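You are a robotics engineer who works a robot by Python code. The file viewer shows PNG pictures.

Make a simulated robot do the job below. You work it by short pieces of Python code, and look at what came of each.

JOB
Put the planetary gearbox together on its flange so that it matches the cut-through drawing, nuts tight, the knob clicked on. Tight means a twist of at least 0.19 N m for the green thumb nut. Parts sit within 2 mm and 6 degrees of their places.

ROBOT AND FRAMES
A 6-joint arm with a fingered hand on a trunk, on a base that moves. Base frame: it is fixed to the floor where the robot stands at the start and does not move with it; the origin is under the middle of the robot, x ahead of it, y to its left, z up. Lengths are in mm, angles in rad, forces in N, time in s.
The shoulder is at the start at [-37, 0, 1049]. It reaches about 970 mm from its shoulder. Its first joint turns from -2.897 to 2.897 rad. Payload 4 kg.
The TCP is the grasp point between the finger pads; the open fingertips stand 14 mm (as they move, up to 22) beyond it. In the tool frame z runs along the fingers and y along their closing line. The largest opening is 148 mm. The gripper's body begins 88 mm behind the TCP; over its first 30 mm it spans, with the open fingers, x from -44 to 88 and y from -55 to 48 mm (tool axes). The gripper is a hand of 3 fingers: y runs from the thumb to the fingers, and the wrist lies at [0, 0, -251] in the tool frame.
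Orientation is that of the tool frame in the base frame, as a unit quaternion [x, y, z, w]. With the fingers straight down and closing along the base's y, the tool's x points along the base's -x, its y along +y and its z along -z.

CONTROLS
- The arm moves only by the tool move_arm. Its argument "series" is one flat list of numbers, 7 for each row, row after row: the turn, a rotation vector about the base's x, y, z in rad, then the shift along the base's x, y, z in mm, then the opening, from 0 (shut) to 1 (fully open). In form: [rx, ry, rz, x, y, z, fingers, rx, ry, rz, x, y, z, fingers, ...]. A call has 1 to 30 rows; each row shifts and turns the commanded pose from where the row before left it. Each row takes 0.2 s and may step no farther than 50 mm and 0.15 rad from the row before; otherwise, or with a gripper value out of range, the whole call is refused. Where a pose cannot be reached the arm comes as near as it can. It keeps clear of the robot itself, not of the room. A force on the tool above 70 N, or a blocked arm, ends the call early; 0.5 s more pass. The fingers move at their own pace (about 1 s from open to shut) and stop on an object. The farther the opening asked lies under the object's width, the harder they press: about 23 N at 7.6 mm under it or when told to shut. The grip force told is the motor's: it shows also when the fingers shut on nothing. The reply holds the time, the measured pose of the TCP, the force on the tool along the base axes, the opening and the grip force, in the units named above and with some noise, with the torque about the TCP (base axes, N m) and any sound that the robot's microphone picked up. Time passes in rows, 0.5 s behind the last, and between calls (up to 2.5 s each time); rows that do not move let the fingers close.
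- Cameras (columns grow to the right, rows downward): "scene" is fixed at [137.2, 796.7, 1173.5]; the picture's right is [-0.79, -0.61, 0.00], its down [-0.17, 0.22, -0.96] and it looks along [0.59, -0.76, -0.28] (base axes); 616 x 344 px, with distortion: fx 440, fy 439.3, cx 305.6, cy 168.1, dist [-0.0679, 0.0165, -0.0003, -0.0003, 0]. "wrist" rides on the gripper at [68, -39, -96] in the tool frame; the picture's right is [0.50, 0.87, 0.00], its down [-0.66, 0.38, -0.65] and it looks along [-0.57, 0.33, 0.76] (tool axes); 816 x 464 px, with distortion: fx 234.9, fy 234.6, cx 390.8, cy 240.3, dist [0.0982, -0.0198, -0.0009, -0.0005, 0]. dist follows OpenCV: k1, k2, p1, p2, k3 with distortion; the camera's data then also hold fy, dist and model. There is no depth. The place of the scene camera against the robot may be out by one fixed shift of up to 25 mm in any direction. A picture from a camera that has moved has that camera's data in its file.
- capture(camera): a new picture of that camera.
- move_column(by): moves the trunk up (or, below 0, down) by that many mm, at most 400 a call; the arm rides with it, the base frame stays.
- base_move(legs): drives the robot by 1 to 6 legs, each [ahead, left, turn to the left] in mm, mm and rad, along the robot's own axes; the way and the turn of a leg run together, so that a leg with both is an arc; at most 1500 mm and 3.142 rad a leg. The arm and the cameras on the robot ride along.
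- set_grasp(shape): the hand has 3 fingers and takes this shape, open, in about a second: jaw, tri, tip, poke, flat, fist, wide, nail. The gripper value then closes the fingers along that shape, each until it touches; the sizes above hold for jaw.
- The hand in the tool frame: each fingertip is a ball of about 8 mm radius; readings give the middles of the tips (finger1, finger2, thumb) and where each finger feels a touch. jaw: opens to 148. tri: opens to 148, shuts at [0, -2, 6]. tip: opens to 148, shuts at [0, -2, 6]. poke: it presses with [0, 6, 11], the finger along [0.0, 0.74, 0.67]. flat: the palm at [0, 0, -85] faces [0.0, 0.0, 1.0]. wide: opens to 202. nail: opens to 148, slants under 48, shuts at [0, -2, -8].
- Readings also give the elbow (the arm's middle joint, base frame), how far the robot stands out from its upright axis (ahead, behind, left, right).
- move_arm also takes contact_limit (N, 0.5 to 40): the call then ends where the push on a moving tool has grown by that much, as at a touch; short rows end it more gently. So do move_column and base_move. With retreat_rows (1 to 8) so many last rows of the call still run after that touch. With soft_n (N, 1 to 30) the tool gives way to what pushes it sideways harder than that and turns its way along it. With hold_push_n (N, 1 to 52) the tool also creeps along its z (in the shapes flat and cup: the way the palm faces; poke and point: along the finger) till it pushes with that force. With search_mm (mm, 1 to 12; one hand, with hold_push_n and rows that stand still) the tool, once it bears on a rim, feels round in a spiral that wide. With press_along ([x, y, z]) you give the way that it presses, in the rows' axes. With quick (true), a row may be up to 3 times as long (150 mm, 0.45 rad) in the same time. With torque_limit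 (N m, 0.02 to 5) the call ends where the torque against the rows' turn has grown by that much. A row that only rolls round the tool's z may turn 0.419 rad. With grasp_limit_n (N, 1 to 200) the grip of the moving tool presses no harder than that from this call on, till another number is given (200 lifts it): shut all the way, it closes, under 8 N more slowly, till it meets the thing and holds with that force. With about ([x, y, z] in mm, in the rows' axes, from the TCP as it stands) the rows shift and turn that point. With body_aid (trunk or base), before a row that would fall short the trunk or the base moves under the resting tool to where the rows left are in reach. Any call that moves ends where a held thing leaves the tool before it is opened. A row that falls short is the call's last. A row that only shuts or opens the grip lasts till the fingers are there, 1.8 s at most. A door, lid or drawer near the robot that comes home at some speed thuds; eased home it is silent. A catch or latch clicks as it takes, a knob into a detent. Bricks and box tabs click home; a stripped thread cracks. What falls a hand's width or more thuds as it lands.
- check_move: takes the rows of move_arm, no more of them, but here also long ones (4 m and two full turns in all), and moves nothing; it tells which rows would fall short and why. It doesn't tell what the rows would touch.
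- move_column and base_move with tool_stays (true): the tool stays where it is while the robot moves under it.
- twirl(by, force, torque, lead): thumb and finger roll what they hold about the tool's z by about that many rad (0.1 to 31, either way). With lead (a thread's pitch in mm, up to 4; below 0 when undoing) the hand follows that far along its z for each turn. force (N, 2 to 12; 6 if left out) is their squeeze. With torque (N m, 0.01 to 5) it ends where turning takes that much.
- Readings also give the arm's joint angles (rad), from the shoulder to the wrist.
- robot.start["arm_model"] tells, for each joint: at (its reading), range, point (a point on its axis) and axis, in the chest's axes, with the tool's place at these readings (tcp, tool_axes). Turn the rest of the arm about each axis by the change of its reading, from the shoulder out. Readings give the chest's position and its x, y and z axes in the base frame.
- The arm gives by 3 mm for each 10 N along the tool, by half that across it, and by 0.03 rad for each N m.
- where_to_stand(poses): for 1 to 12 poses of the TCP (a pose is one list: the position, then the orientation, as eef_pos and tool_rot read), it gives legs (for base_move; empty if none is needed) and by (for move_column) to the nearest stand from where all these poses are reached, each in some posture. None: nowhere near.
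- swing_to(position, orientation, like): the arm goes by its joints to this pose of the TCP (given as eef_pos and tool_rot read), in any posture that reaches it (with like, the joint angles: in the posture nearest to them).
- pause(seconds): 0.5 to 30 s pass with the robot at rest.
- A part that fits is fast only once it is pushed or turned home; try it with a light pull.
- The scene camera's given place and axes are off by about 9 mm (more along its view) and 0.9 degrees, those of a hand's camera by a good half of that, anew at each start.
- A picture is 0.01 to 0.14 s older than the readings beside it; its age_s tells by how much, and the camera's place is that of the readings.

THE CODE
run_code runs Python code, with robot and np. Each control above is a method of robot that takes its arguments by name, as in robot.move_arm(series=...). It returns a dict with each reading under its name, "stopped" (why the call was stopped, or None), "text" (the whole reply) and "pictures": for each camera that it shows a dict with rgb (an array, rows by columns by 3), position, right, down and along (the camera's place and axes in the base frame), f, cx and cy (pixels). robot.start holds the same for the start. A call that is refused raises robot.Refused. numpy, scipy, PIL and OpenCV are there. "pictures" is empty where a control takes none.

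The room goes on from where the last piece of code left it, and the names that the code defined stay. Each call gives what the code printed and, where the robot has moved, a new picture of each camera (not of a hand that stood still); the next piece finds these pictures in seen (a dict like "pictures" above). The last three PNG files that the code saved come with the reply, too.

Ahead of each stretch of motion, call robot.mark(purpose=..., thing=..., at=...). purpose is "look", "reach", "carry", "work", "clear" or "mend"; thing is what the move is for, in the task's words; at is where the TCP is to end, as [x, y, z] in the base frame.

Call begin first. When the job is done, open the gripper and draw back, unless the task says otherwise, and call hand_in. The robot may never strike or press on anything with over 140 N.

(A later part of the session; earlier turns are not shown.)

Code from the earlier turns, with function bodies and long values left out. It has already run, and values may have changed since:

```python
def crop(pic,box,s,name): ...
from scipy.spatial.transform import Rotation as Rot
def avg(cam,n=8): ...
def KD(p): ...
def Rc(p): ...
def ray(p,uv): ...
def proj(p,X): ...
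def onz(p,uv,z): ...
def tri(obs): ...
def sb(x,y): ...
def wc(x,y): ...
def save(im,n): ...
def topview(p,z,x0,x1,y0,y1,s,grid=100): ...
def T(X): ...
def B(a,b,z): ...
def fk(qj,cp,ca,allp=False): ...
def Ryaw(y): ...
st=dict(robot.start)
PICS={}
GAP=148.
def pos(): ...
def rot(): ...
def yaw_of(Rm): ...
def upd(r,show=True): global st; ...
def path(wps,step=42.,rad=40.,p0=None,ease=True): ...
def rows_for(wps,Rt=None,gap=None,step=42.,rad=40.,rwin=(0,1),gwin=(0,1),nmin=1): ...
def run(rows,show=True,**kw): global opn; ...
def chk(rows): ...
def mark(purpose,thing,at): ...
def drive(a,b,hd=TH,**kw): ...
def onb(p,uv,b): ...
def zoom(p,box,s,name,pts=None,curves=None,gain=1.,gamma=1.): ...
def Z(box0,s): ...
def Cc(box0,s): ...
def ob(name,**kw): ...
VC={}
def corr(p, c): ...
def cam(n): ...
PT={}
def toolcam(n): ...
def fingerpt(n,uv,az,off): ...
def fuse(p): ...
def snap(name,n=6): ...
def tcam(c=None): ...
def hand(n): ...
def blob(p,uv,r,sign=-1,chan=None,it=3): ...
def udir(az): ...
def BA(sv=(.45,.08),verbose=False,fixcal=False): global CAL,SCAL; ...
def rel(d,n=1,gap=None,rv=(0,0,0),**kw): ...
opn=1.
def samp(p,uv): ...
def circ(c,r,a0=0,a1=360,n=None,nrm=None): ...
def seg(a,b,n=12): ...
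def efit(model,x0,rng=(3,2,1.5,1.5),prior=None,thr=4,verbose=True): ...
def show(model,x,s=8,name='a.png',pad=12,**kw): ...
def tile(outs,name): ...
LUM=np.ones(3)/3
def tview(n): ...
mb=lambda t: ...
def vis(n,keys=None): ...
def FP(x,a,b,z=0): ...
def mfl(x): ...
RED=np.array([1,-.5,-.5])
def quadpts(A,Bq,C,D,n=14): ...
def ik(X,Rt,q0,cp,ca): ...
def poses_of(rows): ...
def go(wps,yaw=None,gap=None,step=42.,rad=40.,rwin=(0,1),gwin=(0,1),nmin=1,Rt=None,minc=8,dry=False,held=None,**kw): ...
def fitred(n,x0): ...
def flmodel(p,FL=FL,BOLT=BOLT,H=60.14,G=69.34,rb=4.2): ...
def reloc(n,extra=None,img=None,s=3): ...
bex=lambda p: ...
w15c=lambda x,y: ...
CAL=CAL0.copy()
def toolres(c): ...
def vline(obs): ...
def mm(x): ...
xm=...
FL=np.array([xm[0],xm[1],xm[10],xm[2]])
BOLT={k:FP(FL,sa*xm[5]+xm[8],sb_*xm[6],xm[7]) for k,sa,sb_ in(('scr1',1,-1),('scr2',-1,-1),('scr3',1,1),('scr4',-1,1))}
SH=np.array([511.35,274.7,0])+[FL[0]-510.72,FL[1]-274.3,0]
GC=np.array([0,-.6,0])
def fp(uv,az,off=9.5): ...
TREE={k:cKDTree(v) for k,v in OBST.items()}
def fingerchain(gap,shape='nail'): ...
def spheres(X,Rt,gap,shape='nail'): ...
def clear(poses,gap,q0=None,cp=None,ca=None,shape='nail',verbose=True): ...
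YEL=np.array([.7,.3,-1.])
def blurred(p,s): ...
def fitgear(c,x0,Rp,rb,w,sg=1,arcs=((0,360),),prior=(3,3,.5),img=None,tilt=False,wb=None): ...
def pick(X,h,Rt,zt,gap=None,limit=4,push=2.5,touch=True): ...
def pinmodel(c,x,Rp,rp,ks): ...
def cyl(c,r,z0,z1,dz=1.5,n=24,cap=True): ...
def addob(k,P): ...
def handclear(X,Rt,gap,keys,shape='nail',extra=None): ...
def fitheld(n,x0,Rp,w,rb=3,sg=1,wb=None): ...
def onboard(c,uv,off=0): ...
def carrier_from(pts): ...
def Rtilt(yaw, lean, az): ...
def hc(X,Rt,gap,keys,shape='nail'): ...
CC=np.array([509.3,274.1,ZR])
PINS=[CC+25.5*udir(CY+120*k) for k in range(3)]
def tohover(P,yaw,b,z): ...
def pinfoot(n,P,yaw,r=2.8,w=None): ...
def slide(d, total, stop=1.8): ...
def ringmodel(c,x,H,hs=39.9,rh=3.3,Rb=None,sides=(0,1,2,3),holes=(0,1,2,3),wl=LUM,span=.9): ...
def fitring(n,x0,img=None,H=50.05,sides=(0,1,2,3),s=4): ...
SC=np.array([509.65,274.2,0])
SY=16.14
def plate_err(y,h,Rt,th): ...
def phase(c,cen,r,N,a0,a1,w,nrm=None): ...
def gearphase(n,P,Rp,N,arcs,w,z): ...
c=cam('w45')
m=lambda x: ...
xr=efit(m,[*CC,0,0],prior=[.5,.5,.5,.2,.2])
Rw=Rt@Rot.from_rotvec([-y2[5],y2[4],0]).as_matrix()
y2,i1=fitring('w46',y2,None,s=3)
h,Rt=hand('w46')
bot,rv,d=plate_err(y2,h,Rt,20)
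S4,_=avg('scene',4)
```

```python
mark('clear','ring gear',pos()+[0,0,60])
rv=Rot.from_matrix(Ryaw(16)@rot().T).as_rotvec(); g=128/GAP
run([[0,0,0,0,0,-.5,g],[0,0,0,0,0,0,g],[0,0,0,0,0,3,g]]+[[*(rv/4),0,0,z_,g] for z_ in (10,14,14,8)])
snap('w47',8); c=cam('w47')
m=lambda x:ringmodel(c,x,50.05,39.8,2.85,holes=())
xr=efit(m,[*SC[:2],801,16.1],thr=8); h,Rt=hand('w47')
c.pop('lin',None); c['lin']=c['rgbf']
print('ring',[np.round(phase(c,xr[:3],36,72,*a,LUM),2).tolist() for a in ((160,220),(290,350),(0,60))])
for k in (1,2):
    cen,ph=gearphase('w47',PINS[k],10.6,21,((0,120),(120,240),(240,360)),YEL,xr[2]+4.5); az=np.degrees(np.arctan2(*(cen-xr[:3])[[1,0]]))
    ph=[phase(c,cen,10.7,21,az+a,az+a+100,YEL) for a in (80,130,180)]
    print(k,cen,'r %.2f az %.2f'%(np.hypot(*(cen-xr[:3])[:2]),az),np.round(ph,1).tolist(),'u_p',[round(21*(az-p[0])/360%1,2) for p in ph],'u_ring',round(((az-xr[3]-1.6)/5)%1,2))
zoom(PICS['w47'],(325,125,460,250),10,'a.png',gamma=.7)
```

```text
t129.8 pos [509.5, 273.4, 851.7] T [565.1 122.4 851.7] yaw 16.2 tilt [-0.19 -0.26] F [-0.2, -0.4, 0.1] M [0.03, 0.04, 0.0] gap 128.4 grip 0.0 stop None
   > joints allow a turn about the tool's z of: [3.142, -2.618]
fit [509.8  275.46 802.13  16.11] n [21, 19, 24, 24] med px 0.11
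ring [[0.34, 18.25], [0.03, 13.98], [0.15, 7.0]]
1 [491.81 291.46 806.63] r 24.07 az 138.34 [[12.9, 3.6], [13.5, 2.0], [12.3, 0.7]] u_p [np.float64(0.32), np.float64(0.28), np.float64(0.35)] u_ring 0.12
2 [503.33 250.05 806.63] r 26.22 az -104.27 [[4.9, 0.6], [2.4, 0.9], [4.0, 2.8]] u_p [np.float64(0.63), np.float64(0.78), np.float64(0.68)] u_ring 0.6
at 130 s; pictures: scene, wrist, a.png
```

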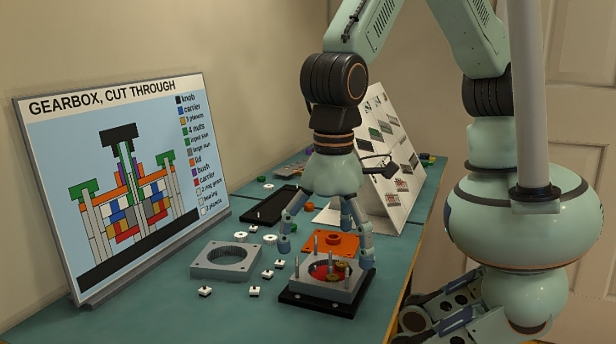

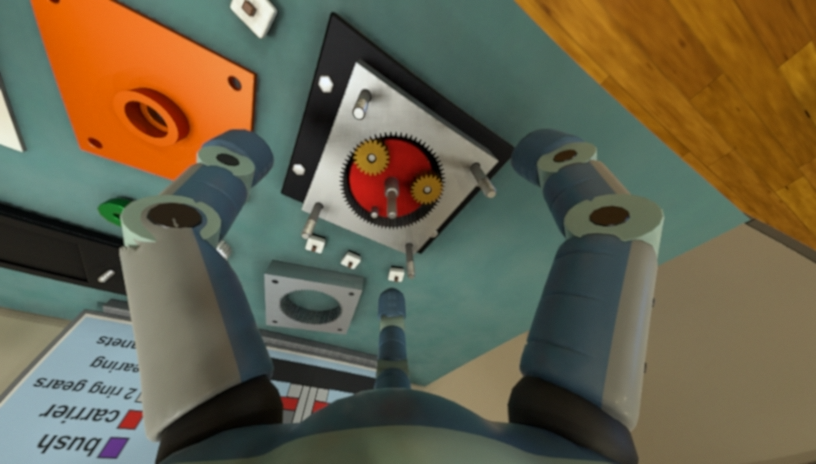

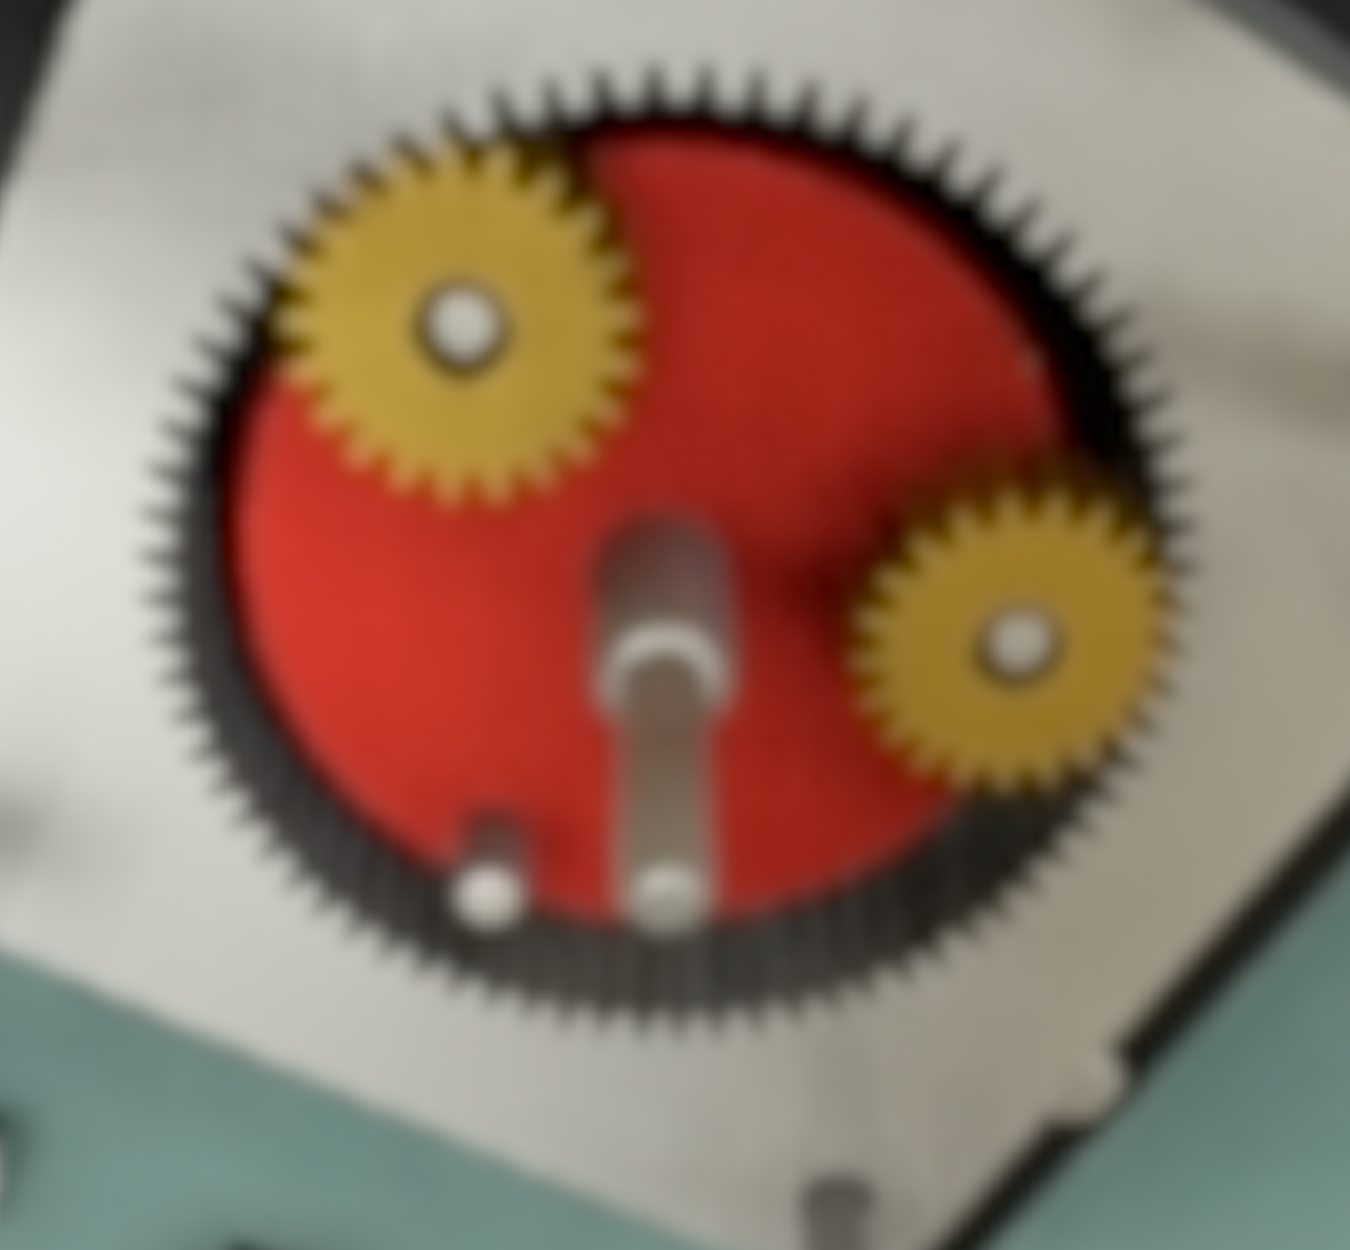

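```python
def flmodel2(p):
    H,G=xm[3],xm[4]
    return [(p,seg(FP(FL,-52,-G),FP(FL,54,-G),40),LUM),(p,circ(BOLT['scr1'],xm[9],n=18),-LUM),(p,circ(BOLT['scr2'],xm[9],n=18),-LUM),(p,circ([*SH[:2],835.7],2.6,n=18),-LUM)]
n='w47'; m=lambda x:flmodel2(corr(PICS[n],CAL+x)); VC[n]=efit(m,np.zeros(6),rng=(3,2,1.5),thr=8,prior=[.6]*3+[.06]*3); c=cam(n); c['lin']=c['rgbf']
m=lambda x:ringmodel(c,x,50.05,39.8,2.85,holes=()); xr=efit(m,[*SC[:2],801,16.1],thr=8); i1=show(m,xr,4,None,gamma=.7)
wz=Z((325,125),10)
for k,uv in ((1,wz(1019,642)),(2,wz(463,325)),(0,wz(489,893))):
    cen=onz(c,uv,805.0 if k else 804.4)[0]; az=np.degrees(np.arctan2(*(cen-xr[:3])[[1,0]]))
    ph=[phase(c,cen,10.7,21,az+a,az+a+100,YEL) for a in (80,130,180)] if k else []
    print(k,cen,'r %.2f az %.2f'%(np.hypot(*(cen-xr[:3])[:2]),az),np.round(ph,1).tolist(),'u_p',[round(21*(az-p[0])/360%1,2) for p in ph],'u_ring',round(((az-.15-2.5)/5)%1,2))
print('ring',[np.round(phase(c,xr[:3],36,72,*a,LUM),2).tolist() for a in ((160,220),(290,350),(0,60))])
tile([i1,topview(c,805,465,555,230,320,8,0)],'a.png');
```

```text
fit [-0.07 -0.35 -1.68 -0.02 -0.06 -0.03] n [40, 18, 18, 18] med px 0.10
fit [509.07 274.34 803.23  16.09] n [21, 19, 24, 24] med px 0.10
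1 [491.56 291.53 805.  ] r 24.54 az 135.53 [[13.8, 3.5], [14.8, 2.0], [13.7, 0.5]] u_p [np.float64(0.1), np.float64(0.04), np.float64(0.11)] u_ring 0.58
2 [503.24 249.31 805.  ] r 25.69 az -103.11 [[7.0, 0.4], [0.8, 1.1], [2.2, 3.0]] u_p [np.float64(0.58), np.float64(0.94), np.float64(0.86)] u_ring 0.85
0 [533.95 280.42 804.4 ] r 25.61 az 13.74 [] u_p [] u_ring 0.22
ring [[0.34, 18.26], [0.04, 13.97], [0.14, 7.01]]
at 130 s; pictures: a.png
```

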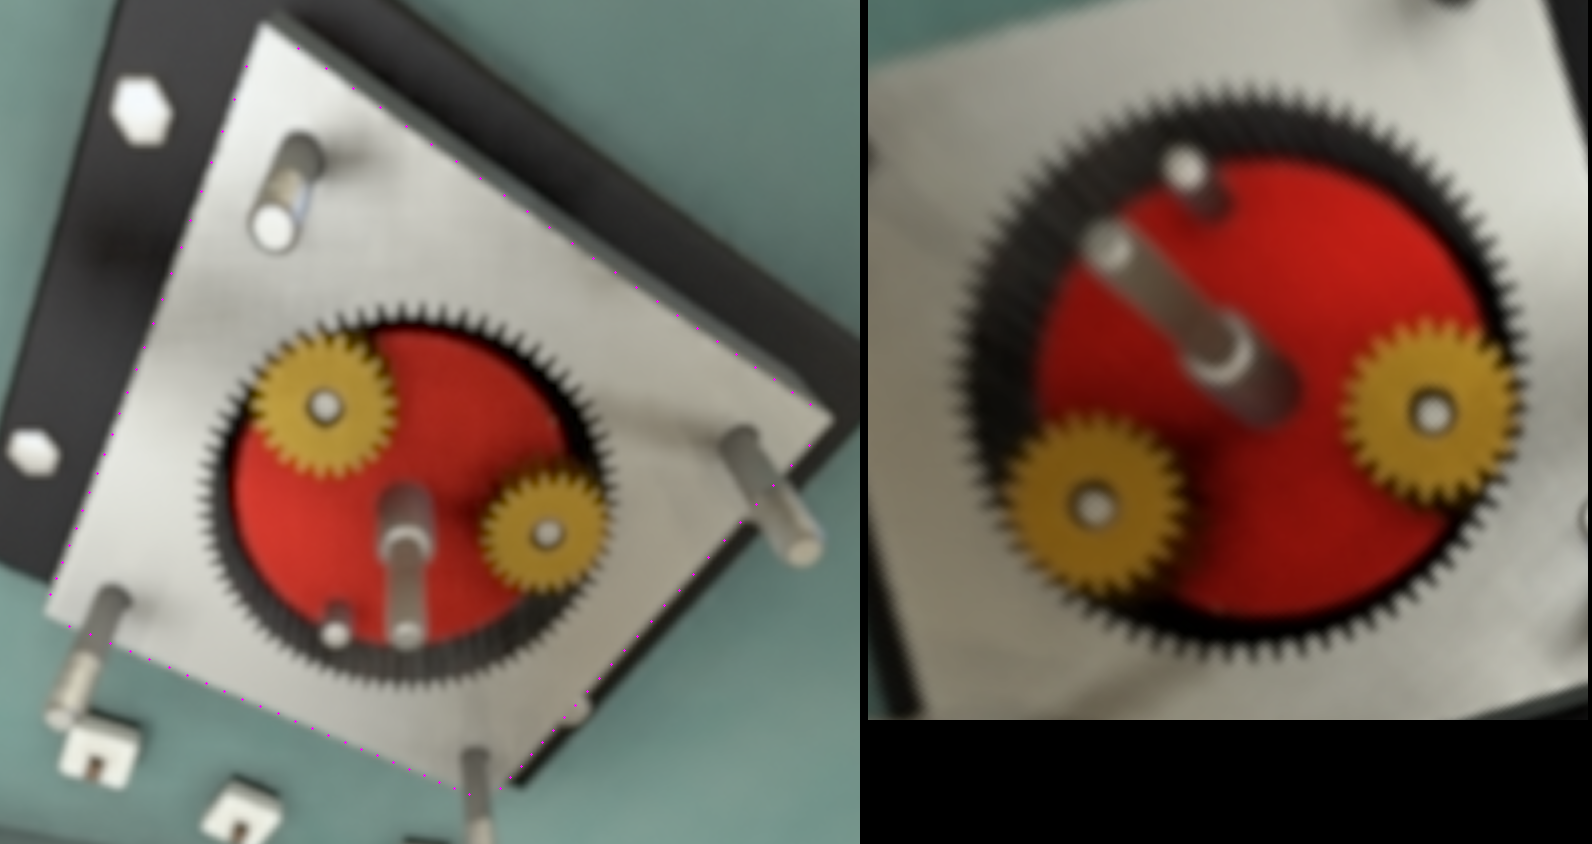

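```python
BA()
for k in ('br3','nutD','bush'): print(k,T(PT[k]))
addob('bush',cyl(PT['bush'],9.7,770,788)); addob('nutD',cyl(PT['nutD'],12,770,783))
XC=np.array([*PT['br3'][:2],769.6])
for y in (36,41,46):
    print(y,hc(XC,Rtilt(y,2.5,180),29,('wall','bush','nutD')))
RC_=Rtilt(41,2.5,180)
mark('reach','brass planet',XC)
wp=[pos()+[0,0,30],B(700,80,895),B(795,-50,900),B(800,-540,900),B(880,-672,850),XC-30*RC_[:,2]]
go(wp,Rt=RC_,gap=29,rad=60,rwin=(.1,.8),gwin=(.08,.5),step=48,minc=4)
snap('w48'); c=cam('w48'); xg,_=fitgear(c,XC+[0,0,9.7],10.5,3,YEL,img='b.png',wb=LUM); h,Rt=hand('w48')
XC=onz(c,proj(c,xg),779.3)[0]; print(T(XC),(XC-h)@Rt)
```

```text
CAL [-0.84  2.46 -4.2  -0.21  0.21  0.3 ] sd [0. 0. 0. 0. 0. 0.] SCAL [-7.2   3.28 19.73 -0.78 -0.46 -0.19] rms 0.19829930828050527 tool [ 0.   -0.   -0.   -0.   -0.02 -0.02]
  big ('bp1', 'w3') [-0.13  1.07]
  big ('drBR', 'scene') [-0.27 -1.07]
br3 [ 900.  -672.3  778.3]
nutD [ 900.5 -725.8  780.7]
bush [ 904.4 -625.2  786.4]
36 {'wall': 5.0, 'bush': 6.7, 'nutD': -2.7}
41 {'wall': 8.4, 'bush': 3.1, 'nutD': 0.8}
46 {'wall': 8.3, 'bush': -0.6, 'nutD': 4.4}
ik err 0.0 q [ 0.56  0.85  0.    1.19  0.15  0.92 -2.64] {'card': (42.3, 'cam', 6), 'wall': (9.6, 'palm', 23), 'studs': (22.1, 'finger', 0), 'shaft': (39.0, 'finger', 2), 'bush': (18.0, 'finger', 23), 'nutD': (22.6, 'finger', 23)}
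t135.1 pos [1049.6, -397.1, 797.9] T [ 899.5 -671.   797.9] yaw 40.6 tilt [2.22 0.94] F [0.6, 0.5, -1.0] M [0.02, 0.04, -0.01] gap 28.5 grip 0.1 stop None
   > joints allow a turn about the tool's z of: [5.585, -0.349]
fit [1051.29 -398.77  778.74] n [60, 40] med px 0.29
[ 900.4 -673.4  779.3] [ 0.26 -2.7  18.8 ]
at 135 s; pictures: scene, wrist, b.png
```

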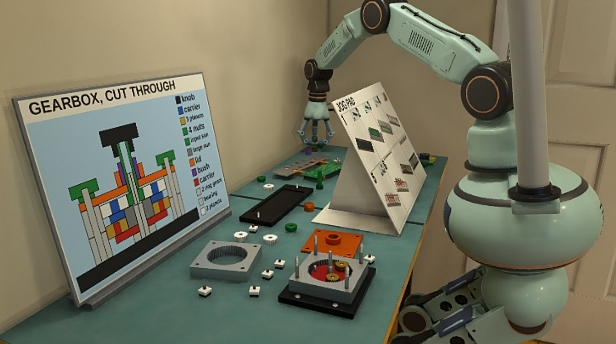

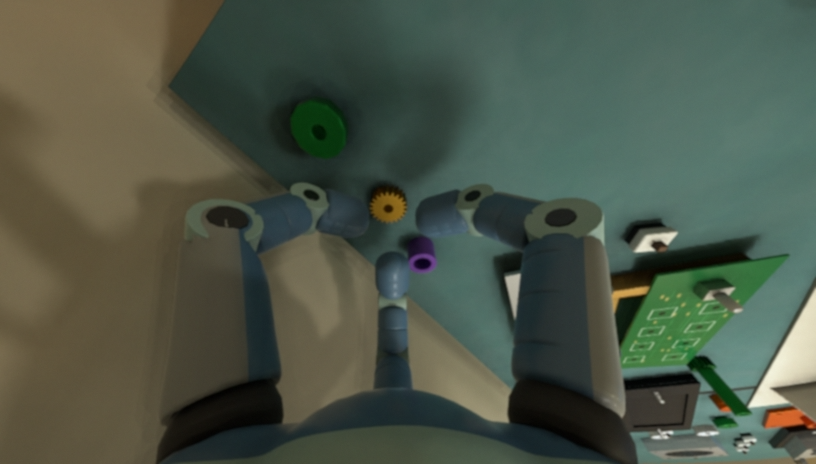

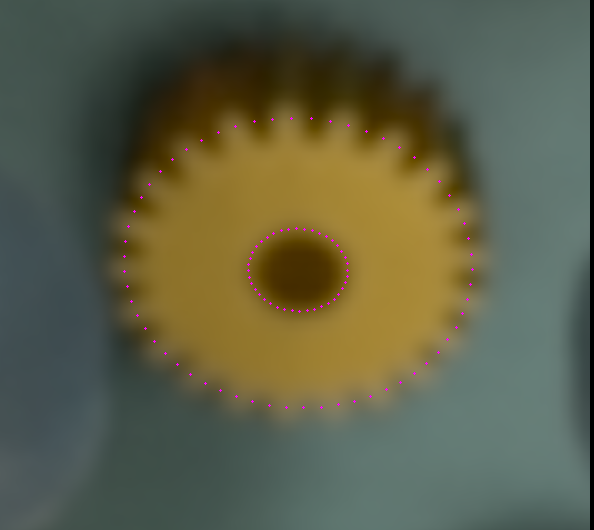

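```python
print(pos(), XC, h, opn)
print(list(TREE.keys()))
print({k:np.round(T(v),1) for k,v in PT.items()})
```

```text
[1049.6 -397.1  797.9] [1051.14 -399.13  779.3 ] [1048.88 -397.21  798.06] 0.19594594594594594
['card', 'cardbase', 'fin', 'drawing', 'wall', 'studs', 'tray', 'shaft', 'sunI', 'bush', 'nutD']
{'yelO': array([ 504. , -711.4,  778.8]), 'grnM': array([ 504.1, -657. ,  778.3]), 'redM': array([ 554.1, -656.7,  778.3]), 'bluP': array([ 554.2, -711.5,  779.1]), 'redP': array([ 604.8, -711.9,  777.9]), 'yelD': array([ 604.3, -656.7,  778.4]), 'bluM': array([ 653.5, -655.8,  778.9]), 'bear': array([ 513.6, -562.3,  775.8]), 'nutA': array([ 521.3, -626.8,  780.9]), 'sunL': array([ 531.3, -726. ,  784.6]), 'br1': array([ 715. , -711.8,  779.2]), 'br2': array([ 713.4, -655.7,  781.9]), 'r2h1': array([ 771.7, -732.8,  788.9]), 'cardBR': array([ 497.2, -523.8,  774.4]), 'cardTR': array([ 647.2, -523.6, 1035.4]), 'cardBL': array([ 495.9, -102.8,  774.5]), 'scr1': array([596. ,  61.3, 783.7]), 'scr2': array([535.8,  61.2, 783.4]), 'scr3': array([595.4, 185.1, 784. ]), 'scr4': array([535.1, 185.4, 783.9]), 'r1h2': array([726.5,  76.4, 790.8]), 'r1h3': array([708.2, 154. , 790.8]), 'r1h4': array([786.2, 172.5, 790.7]), 'lidh2': array([573.2, -66.6, 775.3]), 'lidh3': array([566. ,  13.9, 775.5]), 'lidh4': array([646.4,  20.5, 775.4]), 'wp1': array([728. ,  13.2, 779.6]), 'wp2': array([789. ,  23.3, 779.7]), 'nutD': array([ 900.5, -725.8,  780.7]), 'br3': array([ 900. , -672.3,  778.3]), 'tabFR': array([ 460.1, -774.9,  769.9]), 'tabBR': array([ 949.3, -774.2,  768.9]), 'r1h1': array([805.4,  94.2, 790.1]), 'shaft': array([565.3, 123.4, 835.7]), 'stFL': array([525.5, 162.8, 837.4]), 'stFR': array([525.6,  83.6, 838. ]), 'stBL': array([605.4, 163.4, 837.4]), 'stBR': array([605.1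,  83.7, 838. ]), 'rp0': array([ 711.6, -601. ,  783. ]), 'rp1': array([ 670.6, -585.5,  782.8]), 'rp2': array([ 678.2, -629.4,  782.3]), 'rc': array([ 686.1, -605.6,  775. ]), 'bp0': array([ 610. , -588.8,  782.2]), 'bp1': array([ 577.6, -566.1,  782.4]), 'bp2': array([ 574.8, -605.4,  782.2]), 'brA': array([ 889.6, -124.2,  779.4]), 'brB': array([ 878.4, -173.2,  779.1]), 'wp3': array([ 870.1, -260.8,  779.3]), 'sunI': array([ 748.3, -316.9,  819.7]), 'nutC': array([ 918.8, -310.7,  780.9]), 'bush': array([ 904.4, -625.2,  786.4]), 'nutB': array([710.5, -47.6, 782.7]), 'drBR': array([882.9, -93.8, 781.7]), 'drTR': array([ 935.8,  -89.5, 1085.8]), 'trBR': array([ 829.4, -281.4,  781.7]), 'trFL': array([749.3, -35.5, 787. ]), 'trBL': array([832.3, -46.2, 781.3]), 'trP': array([790.6, -56.5, 796. ])}
at 135 s; pictures: none, as the robot has not moved
```

```python
zoom(PICS['w48'],(0,0,816,464),1.6,'a.png',gamma=.8)
s=avg('scene',6)
zoom(s,(0,0,616,344),2,'b.png',gamma=.8)
print([k for k in PICS.keys()])
```

```text
Traceback (most recent call last):
  File "code88", line 3, in <module>
    zoom(s,(0,0,616,344),2,'b.png',gamma=.8)
    ~~~~^^^^^^^^^^^^^^^^^^^^^^^^^^^^^^^^^^^^
  File "code10", line 6, in zoom
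    x0,y0,x1,y1=[int(round(v)) for v in box]; im=p['rgbf'] if 'rgbf' in p else p['rgb'].astype(np.float32)
                                                                               ~^^^^^^^
TypeError: tuple indices must be integers or slices, not str
at 135 s; pictures: a.png
```

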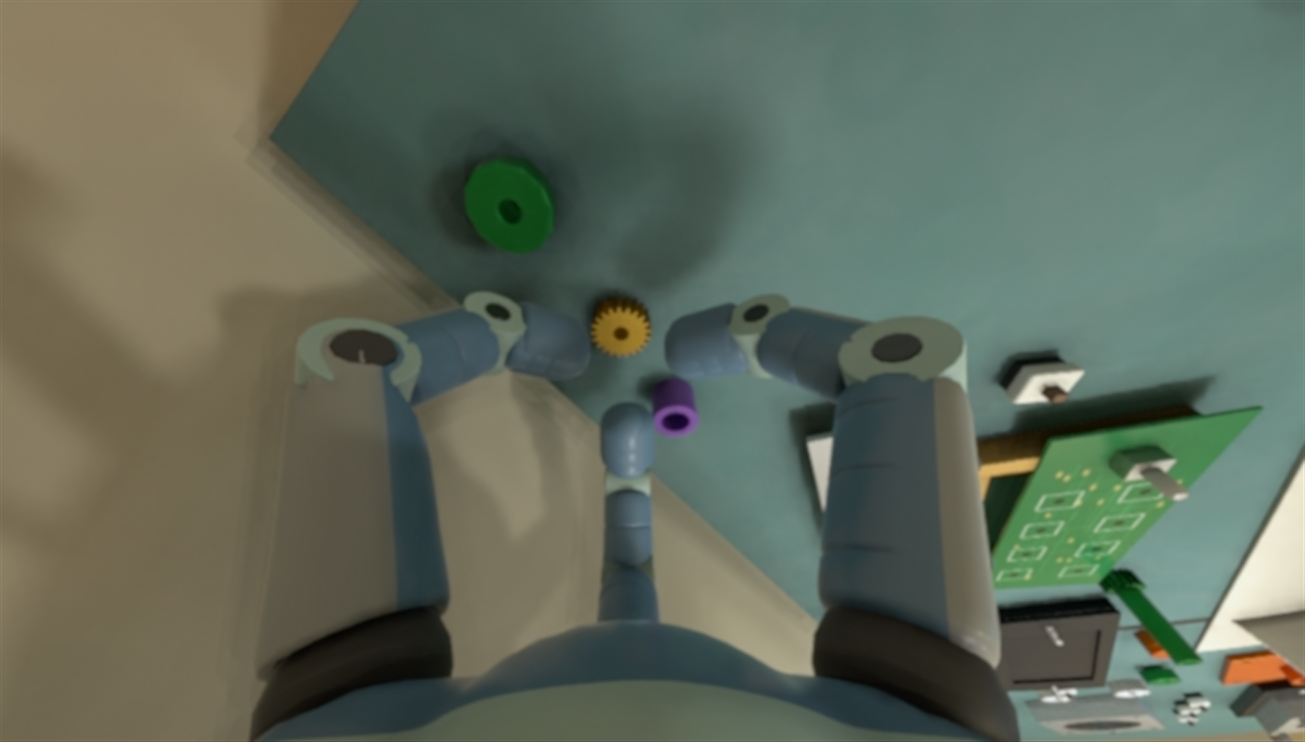

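```python
for yw in (40,41,42,43,44):
    for ln in (0,1.5,2.5):
        R_=Rtilt(yw,ln,180); X=np.r_[XC[:2],769.6]-np.r_[(R_@GC)[:2],0]
        print(yw,ln,[handclear(X,R_,g,['bush','nutD','wall']) for g in (27,21)])
print(yaw_of(Rt), Rt)
print(fingerchain(28,'nail'))
```

```text
40 0 [{'bush': 4.9, 'nutD': 0.4, 'wall': 1.9}, {'bush': 4.9, 'nutD': 1.5, 'wall': 1.9}]
40 1.5 [{'bush': 4.6, 'nutD': 0.2, 'wall': 6.6}, {'bush': 4.6, 'nutD': 1.3, 'wall': 6.6}]
40 2.5 [{'bush': 4.3, 'nutD': 0.1, 'wall': 8.3}, {'bush': 4.3, 'nutD': 1.2, 'wall': 8.3}]
41 0 [{'bush': 4.1, 'nutD': 1.1, 'wall': 1.9}, {'bush': 4.2, 'nutD': 2.1, 'wall': 1.9}]
41 1.5 [{'bush': 3.8, 'nutD': 0.9, 'wall': 6.6}, {'bush': 3.8, 'nutD': 1.9, 'wall': 6.6}]
41 2.5 [{'bush': 3.6, 'nutD': 0.8, 'wall': 8.2}, {'bush': 3.6, 'nutD': 1.8, 'wall': 8.2}]
42 0 [{'bush': 3.4, 'nutD': 1.8, 'wall': 1.9}, {'bush': 3.5, 'nutD': 2.7, 'wall': 1.9}]
42 1.5 [{'bush': 3.1, 'nutD': 1.6, 'wall': 6.5}, {'bush': 3.1, 'nutD': 2.5, 'wall': 6.5}]
42 2.5 [{'bush': 2.8, 'nutD': 1.5, 'wall': 8.1}, {'bush': 2.9, 'nutD': 2.4, 'wall': 8.1}]
43 0 [{'bush': 2.7, 'nutD': 2.6, 'wall': 1.9}, {'bush': 2.7, 'nutD': 3.3, 'wall': 1.9}]
43 1.5 [{'bush': 2.3, 'nutD': 2.3, 'wall': 6.4}, {'bush': 2.4, 'nutD': 3.1, 'wall': 6.4}]
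43 2.5 [{'bush': 2.1, 'nutD': 2.2, 'wall': 8.0}, {'bush': 2.2, 'nutD': 3.0, 'wall': 8.0}]
44 0 [{'bush': 1.9, 'nutD': 3.3, 'wall': 1.9}, {'bush': 2.0, 'nutD': 3.9, 'wall': 1.9}]
44 1.5 [{'bush': 1.6, 'nutD': 3.0, 'wall': 6.4}, {'bush': 1.7, 'nutD': 3.7, 'wall': 6.4}]
44 2.5 [{'bush': 1.3, 'nutD': 2.9, 'wall': 8.0}, {'bush': 1.4, 'nutD': 3.6, 'wall': 8.0}]
40.69171306065683 [[-0.76 -0.65  0.04]
 [-0.65  0.76  0.02]
 [-0.04 -0.01 -1.  ]]
[array([23.5, -9. ]), array([ 42.78, -15.7 ]), array([ 60.57, -44.  ]), array([ 33, -88])]
at 135 s; pictures: none, as the robot has not moved
```

```python
def pick(X,h,Rt,zt,gap=None,limit=4,push=2.5,touch=True,Rn=None,gc=GC,shut=True):
    Rn=Rt if Rn is None else Rn; rv=Rot.from_matrix(Rn@Rt.T).as_rotvec()
    d=X-(h+Rn@np.array(gc)); dz=zt-h[2]; print('correct',d[:2],'down',dz,'turn',np.degrees(rv)); g=opn if gap is None else gap/GAP
    n=max(2,int(np.ceil((abs(dz)-5)/11))); w=[.75,.25]+[0]*9
    rows=[[*(rv*w[i]),*(d[:2]*w[i]),(dz+5)/n,g] for i in range(n)]
    if touch: 
        r=run(rows+[[0,0,0,0,0,-z_,g] for z_ in (2,1.5,1.2,1.2,1.2,1.2)],contact_limit=2.)
        if not shut or pos()[2]>zt+3: print('NOT SHUT'); return r
        r=run([[0,0,0,0,0,0,0]]*3,grasp_limit_n=limit,hold_push_n=push)
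    else:
        r=run(rows+[[0,0,0,0,0,-z_,g] for z_ in (3,2)],contact_limit=2.)
        if r['stopped'] or not shut: return r
        r=run([[0,0,0,0,0,0,0]]*2,grasp_limit_n=limit)
    print(st['fingertips']); return r
mark('reach','brass planet gear',[XC[0],XC[1],769.5])
RC2=Rtilt(42.7,1.5,180)
r=pick(XC,h,Rt,769.6,gap=28,Rn=RC2)
p=snap('w49'); x,im=fitheld('w49',[0,-0.6,-10.2],10.5,-YEL*-1 if False else YEL,wb=None) if False else (None,None)
zoom(p,(290,120,490,290),5,'a.png',gamma=.7)
print(YEL,LUM)
```

```text
correct [ 1.85 -1.48] down -28.46456697319354 turn [-0.56  0.66  2.  ]
t137.7 pos [1050.2, -398.5, 768.9] T [ 899.7 -672.5  768.9] yaw 42.9 tilt [1.64 0.52] F [-0.2, -1.0, 0.3] M [-0.03, 0.0, 0.01] gap 28.7 grip 0.1 stop stopped in row 9: the force on the tool changed by as much as was asked; the commanded pose now lies on the row's line, as far along as the tool got
   > touch: [[19.1, 9.9, -1.1], -, -]
   > joints allow a turn about the tool's z of: [5.585, -0.349]
   > stopped in row 9: the force on the tool changed by as much as was asked; the commanded pose now lies on the row's line, as far along as the tool got
t139.1 pos [1049.9, -399.5, 769.1] T [ 899.1 -673.4  769.1] yaw 42.9 tilt [1.64 0.52] F [0.0, 0.0, 1.8] M [0.01, -0.03, -0.01] gap 18.5 grip 3.0 stop None
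   > mean force: [-0.24, -0.16, 0.7]
   > touch: [[8.6, 4.9, -7.8], [-9.5, 6.2, -6.3], [-0.1, -12.2, -7.5]]
   > joints allow a turn about the tool's z of: [5.585, -0.349]
[[13.9, 7.1, -8.7], [-14.1, 9.0, -8.5], [-0.4, -17.2, -8.4]]
[ 0.7  0.3 -1. ] [0.33 0.33 0.33]
at 139 s; pictures: scene, wrist, a.png
```

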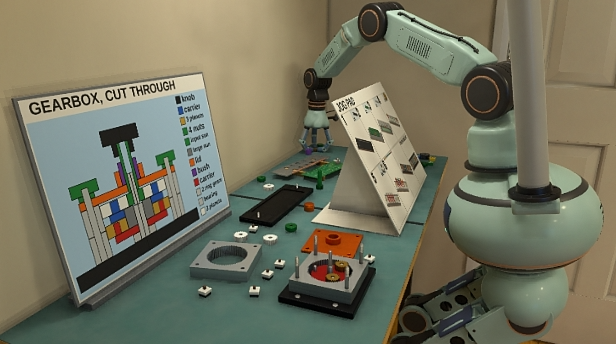

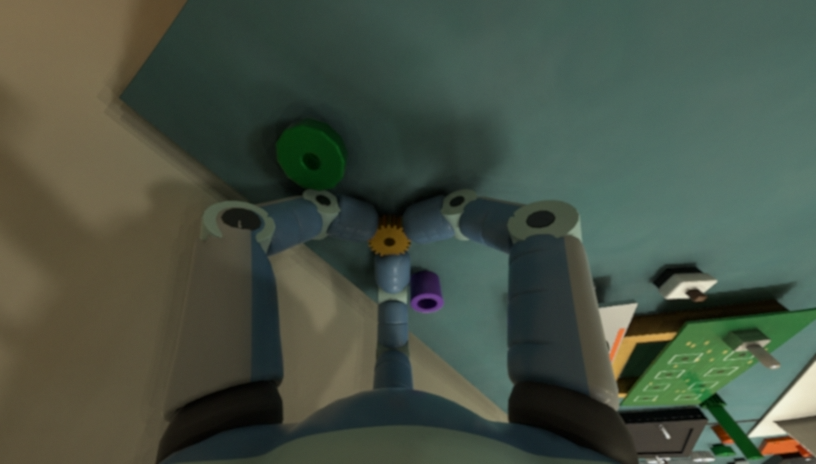

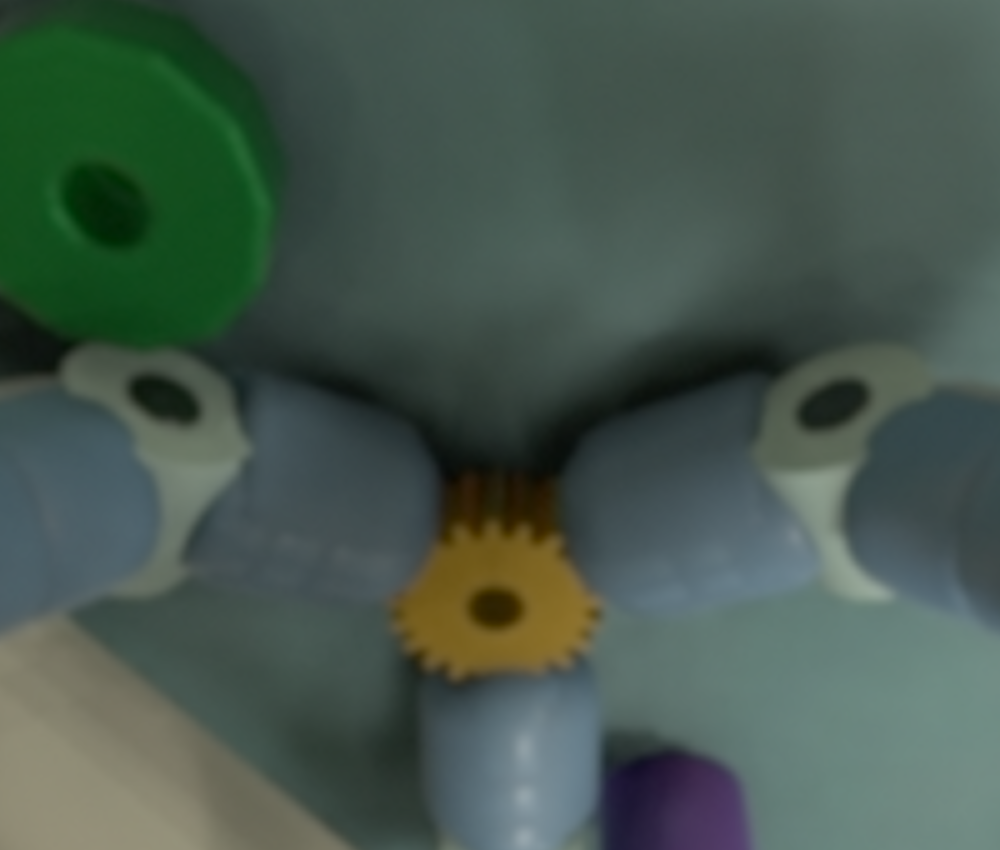

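```python
def Rz(a): return Rot.from_euler('z',a,degrees=True).as_matrix()
def lift(dz=24,n=3,**kw): return [[0,0,0,0,0,dz/n,opn]]*n
h49,R49=hand('w49')
x,im=fitheld('w49',[0,-0.6,-10.2],10.5,-YEL*-1*-1,wb=-LUM) if False else fitheld('w49',[0,-0.6,-10.2],10.5,YEL,wb=LUM)
save(im,'a.png'); print(x)
P0=np.array([534.0,280.4,804.4])
RP=Rz(106-yaw_of(rot()))@rot()
X0=pos(); tgt=np.r_[P0[:2],845.]
wps=[X0+[0,0,45],B(850,-600,890),B(800,-50,900),B(670,100,895),tgt+[0,0,25],tgt]
go(wps,Rt=RP,rwin=(.35,.9),dry=True,held=19)
```

```text
fit [  0.   -0.6 -10.2] n [0, 0, 0, 0] med px 0.00
[  0.   -0.6 -10.2]
ik err 0.0 q [-1.09  0.56  0.    1.76 -0.24  0.73 -1.87] {'drawing': (49.8, 'finger', 16), 'wall': (6.4, 'wrist', 0), 'studs': (23.9, 'finger', 25), 'shaft': (16.2, 'finger', 25), 'bush': (7.4, 'finger', 0), 'nutD': (10.8, 'finger', 0)}
NOT RUN 26 rows 6.4 every row is in reach
at 139 s; pictures: scene, wrist, a.png
```

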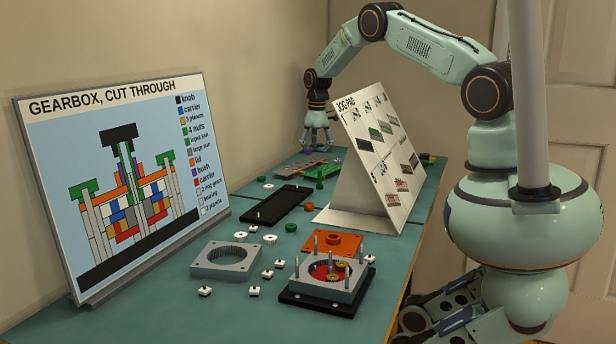

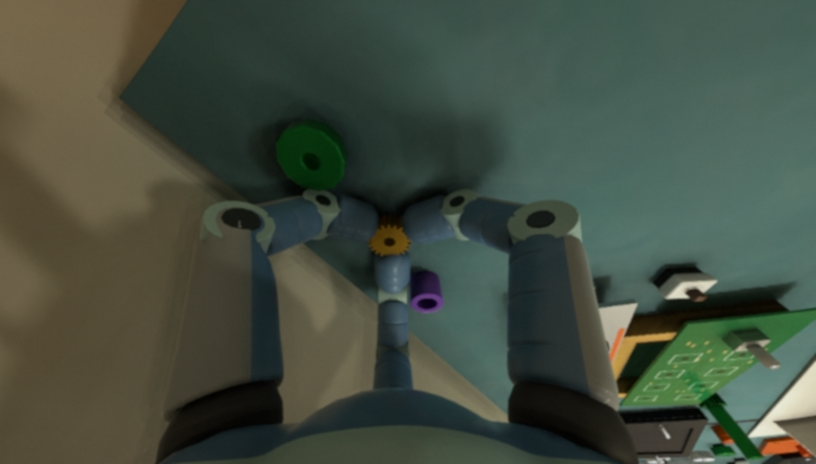

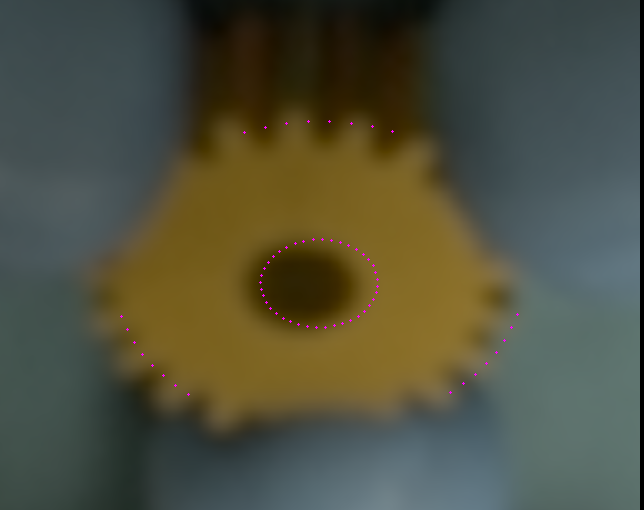

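```python
tgt=np.r_[P0[:2],829.]
mark('carry','brass planet gear',np.r_[P0[:2],802.5])
wps=[X0+[0,0,45],B(850,-600,890),B(800,-50,900),B(670,100,895),tgt+[0,0,35],tgt]
go(wps,Rt=RP,rwin=(.35,.88),held=19,minc=5)
p=snap('w50')
x,im=fitheld('w50',[-.3,-1.2,-10.2],10.5,-YEL,wb=-LUM)
c=cam('w50'); h,Rt=hand('w50')
o=zoom(c,(300,110,480,280),5,None,gamma=.7,pts=proj(c,[P0,P0-[0,0,9],np.r_[SH[:2],836]]))
tile([im,o],'a.png'); print(h)
```

```text
ik err 0.0 q [-1.09  0.59  0.    1.76 -0.25  0.69 -1.87] {'wall': (6.4, 'wrist', 0), 'studs': (19.5, 'finger', 26), 'shaft': (8.9, 'finger', 26), 'bush': (7.1, 'finger', 0), 'nutD': (10.4, 'finger', 0)}
t144.9 pos [534.8, 282.3, 828.0] T [591.9 124.  828. ] yaw 106.1 tilt [0.32 1.76] F [0.3, 0.3, -0.6] M [0.02, -0.03, 0.01] gap 17.8 grip 3.6 stop None
   > touch: [[6.7, 5.0, -8.9], [-10.6, 4.0, -7.7], [-1.3, -11.3, -9.1]]
   > joints allow a turn about the tool's z of: [4.887, -1.047]
fit [-3.98  0.45 -5.4 ] n [8, 4, 8, 40] med px 0.21
[534.24 281.5  827.78]
at 145 s; pictures: scene, wrist, a.png
```

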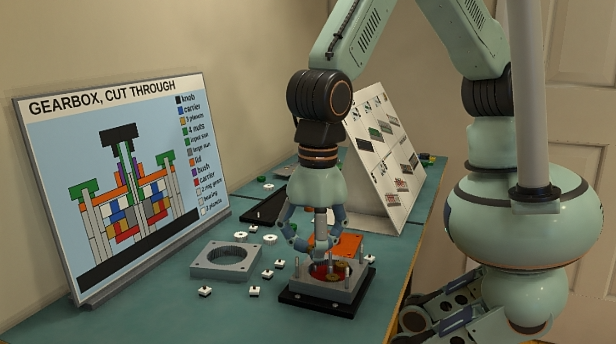

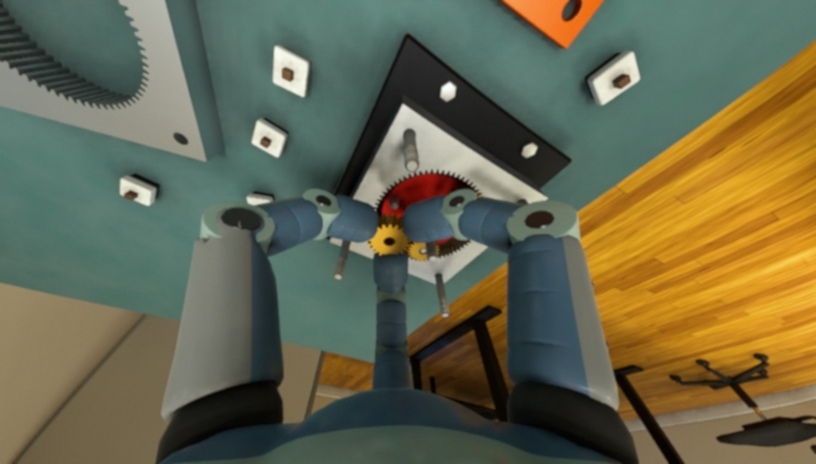

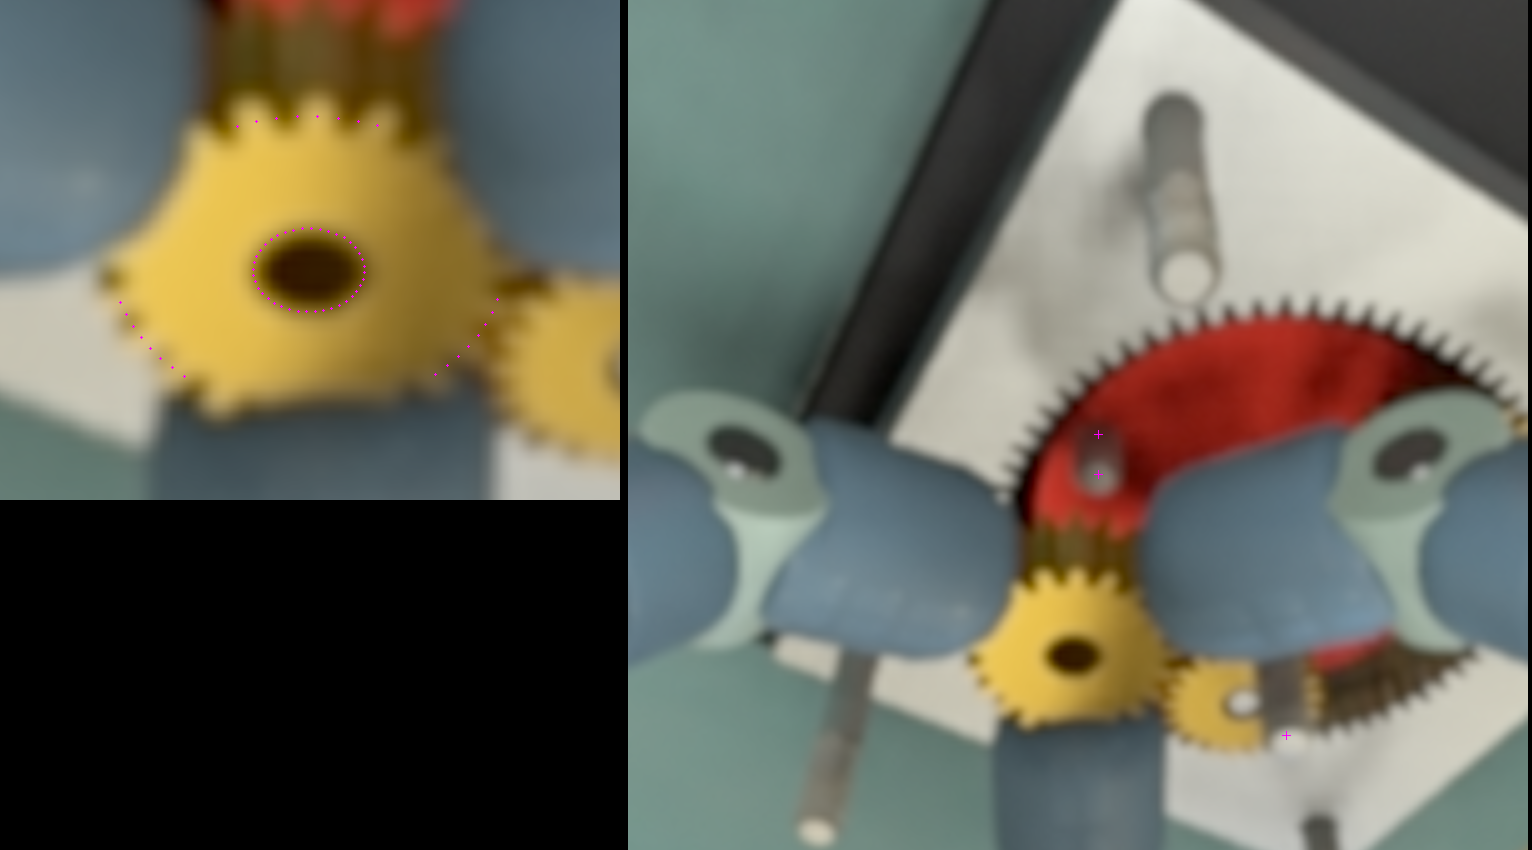

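```python
def atz(x,z):
    t=tcam(); d=np.array(x[:3])-t['position']; return t['position']+d*(z-t['position'][2])/d[2]
for n in ('w49','w50'):
    x,im=fitheld(n,[-.3,-1.2,-10.2],10.5,-YEL,wb=-LUM); print(n,atz(x,-10.2))
bt=atz(x,-10.2)
xq,o=pinfoot('w50',P0-[0,0,9],106,r=2.8); print(xq)
uv=blob(c,proj(c,P0)[0],3.5,sign=1,chan=(-.3,.6,.6)); print(uv,onz(c,uv,804.4))
top=h+Rt@bt; print('planet top',top)
zoom(c,(375,180,415,225),20,'a.png',gamma=.7,curves=[proj(c,circ(P0,2.8)[0]),proj(c,circ(np.r_[xq,795.4],2.8)[0])])
print('studs', [proj(c,np.r_[(SC[:2]+39.8*2**.5*udir(SY+45+90*k)[:2]),838])[0] for k in range(4)])
```

```text
fit [-1.48 -0.83 -9.17] n [8, 8, 8, 40] med px 0.19
w49 [ -0.69  -1.28 -10.2 ]
fit [-3.98  0.45 -5.4 ] n [8, 4, 8, 40] med px 0.21
w50 [ -0.32  -1.62 -10.2 ]
fit [533.24 281.16] n [20] med px 0.10
[533.24 281.16]
(np.float64(394.63534105268684), np.float64(205.460516023859)) [[533.29 280.45 804.4 ]]
planet top [535.65 281.94 838.  ]
studs [array([337.1 , 275.43]), array([444.53, 313.83]), array([549.12, 241.05]), array([411.09, 163.77])]
at 145 s; pictures: a.png
```

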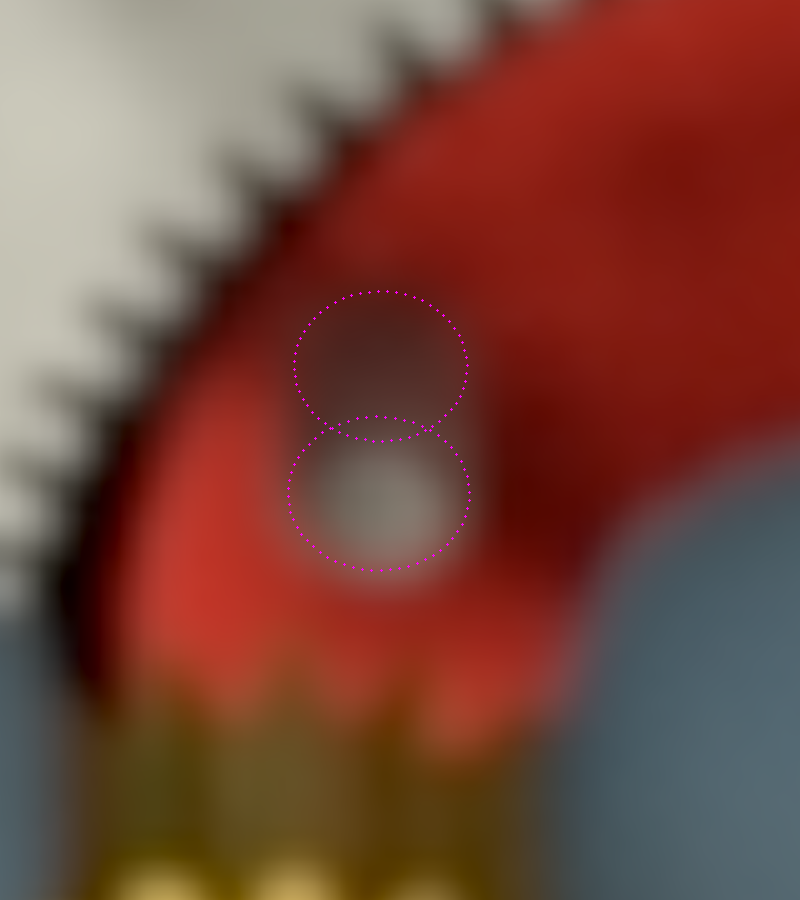

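```python
def occl(n,P,extra=None,m=3.):
    h,Rt=hand(n); s_=PICS[n]['st']; S=spheres(h,Rt,s_['finger_gap'],s_['shape']); S=S[S[:,4]<2][:,:4]
    S=S[(S[:,:3]-h)@Rt[:,2]>-100]
    if extra is not None: S=np.vstack([S,extra])
    c=cam(n)['position']; d=P-c; L=np.linalg.norm(d,axis=1); d=d/L[:,None]
    v=S[:,:3]-c; t=np.clip(d@v.T,0,L[:,None]); dist=np.linalg.norm(v[None]-t[:,:,None]*d[:,None],axis=2)-S[None,:,3]
    uv=proj(cam(n),P); return (dist.min(1)<m)|(uv[:,0]<8)|(uv[:,0]>808)|(uv[:,1]<8)|(uv[:,1]>400)
def locsq(n,zt,H=50.05,w=LUM,x0=None,extra=None,studs=True,img=None,prior=(3,3,1.,.5)):
    c=cam(n); x0=np.r_[SC[:2],zt,SY] if x0 is None else np.array(x0,float)
    def raw(x):
        o=[]
        for k in range(4):
            u=udir(x[3]+90*k); v=udir(x[3]+90*k+90); o.append((seg(x[:3]+H*u-.9*H*v,x[:3]+H*u+.9*H*v,40),None if w is None else -w))
        if studs:
            for k in range(4): o.append((circ(np.r_[x[:2],x[2]-zt+838]+39.8*2**.5*udir(x[3]+45+90*k),2.3,n=14),-LUM))
        return o
    ms=[~occl(n,P,extra) for (P,_),_w in raw(x0)]
    m=lambda x:[(c,(P[k],Tn[k]),w_) for ((P,Tn),w_),k in zip(raw(x),ms) if k.sum()>1]
    x=efit(m,x0,rng=(4,2.5,1.5),prior=prior,thr=6); im=show(m,x,4,img,gamma=.8); return x,im
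def heldS(n,r=12,z=-5): h,Rt=hand(n); return np.array([[*(h+Rt@[0,0,z]),r]])
xa,ia=locsq('w50',802,extra=heldS('w50'),studs=False)
d=np.array([-2.2,-1.2])
run([[0,0,0,*(d*.75),-9,0],[0,0,0,*(d*.25),-7,0],[0,0,0,0,0,-3.5,0],[0,0,0,0,0,-1.7,0]],contact_limit=2.)
p=snap('w51'); xb,ib=locsq('w51',802,extra=heldS('w51'),studs=False)
tile([ia,ib],'a.png')
h,Rt=hand('w51'); x,im=fitheld('w51',[-.3,-1.2,-10.2],10.5,-YEL,wb=-LUM); bt=atz(x,-9.9); print(bt,h)
pin=np.array([533.25,280.9,804.4])+(xb-xa)[:3]; top=h+Rt@bt; print('pin',pin,'top',top,'err',top-pin)
```

```text
fit [508.41 274.83 802.84  16.19] n [24, 12, 17, 40] med px 0.01
t146.4 pos [534.0, 280.0, 806.6] T [590.5 122.  806.6] yaw 106.1 tilt [0.32 1.76] F [-0.2, 1.2, -0.7] M [0.01, 0.05, 0.01] gap 18.2 grip 3.6 stop None
   > touch: [[7.1, 3.6, -8.8], [-9.8, 4.3, -7.6], [-1.0, -10.7, -9.4]]
   > joints allow a turn about the tool's z of: [4.887, -1.047]
fit [509.84 274.88 801.97  16.18] n [20, 20, 23, 31] med px 0.01
fit [-2.51 -0.77 -8.02] n [8, 6, 8, 40] med px 0.41
[-1.07 -1.58 -9.9 ] [533.3  280.11 807.05]
pin [534.68 280.95 803.53] top [534.46 281.27 816.99] err [-0.22  0.32 13.46]
at 146 s; pictures: scene, wrist, a.png
```

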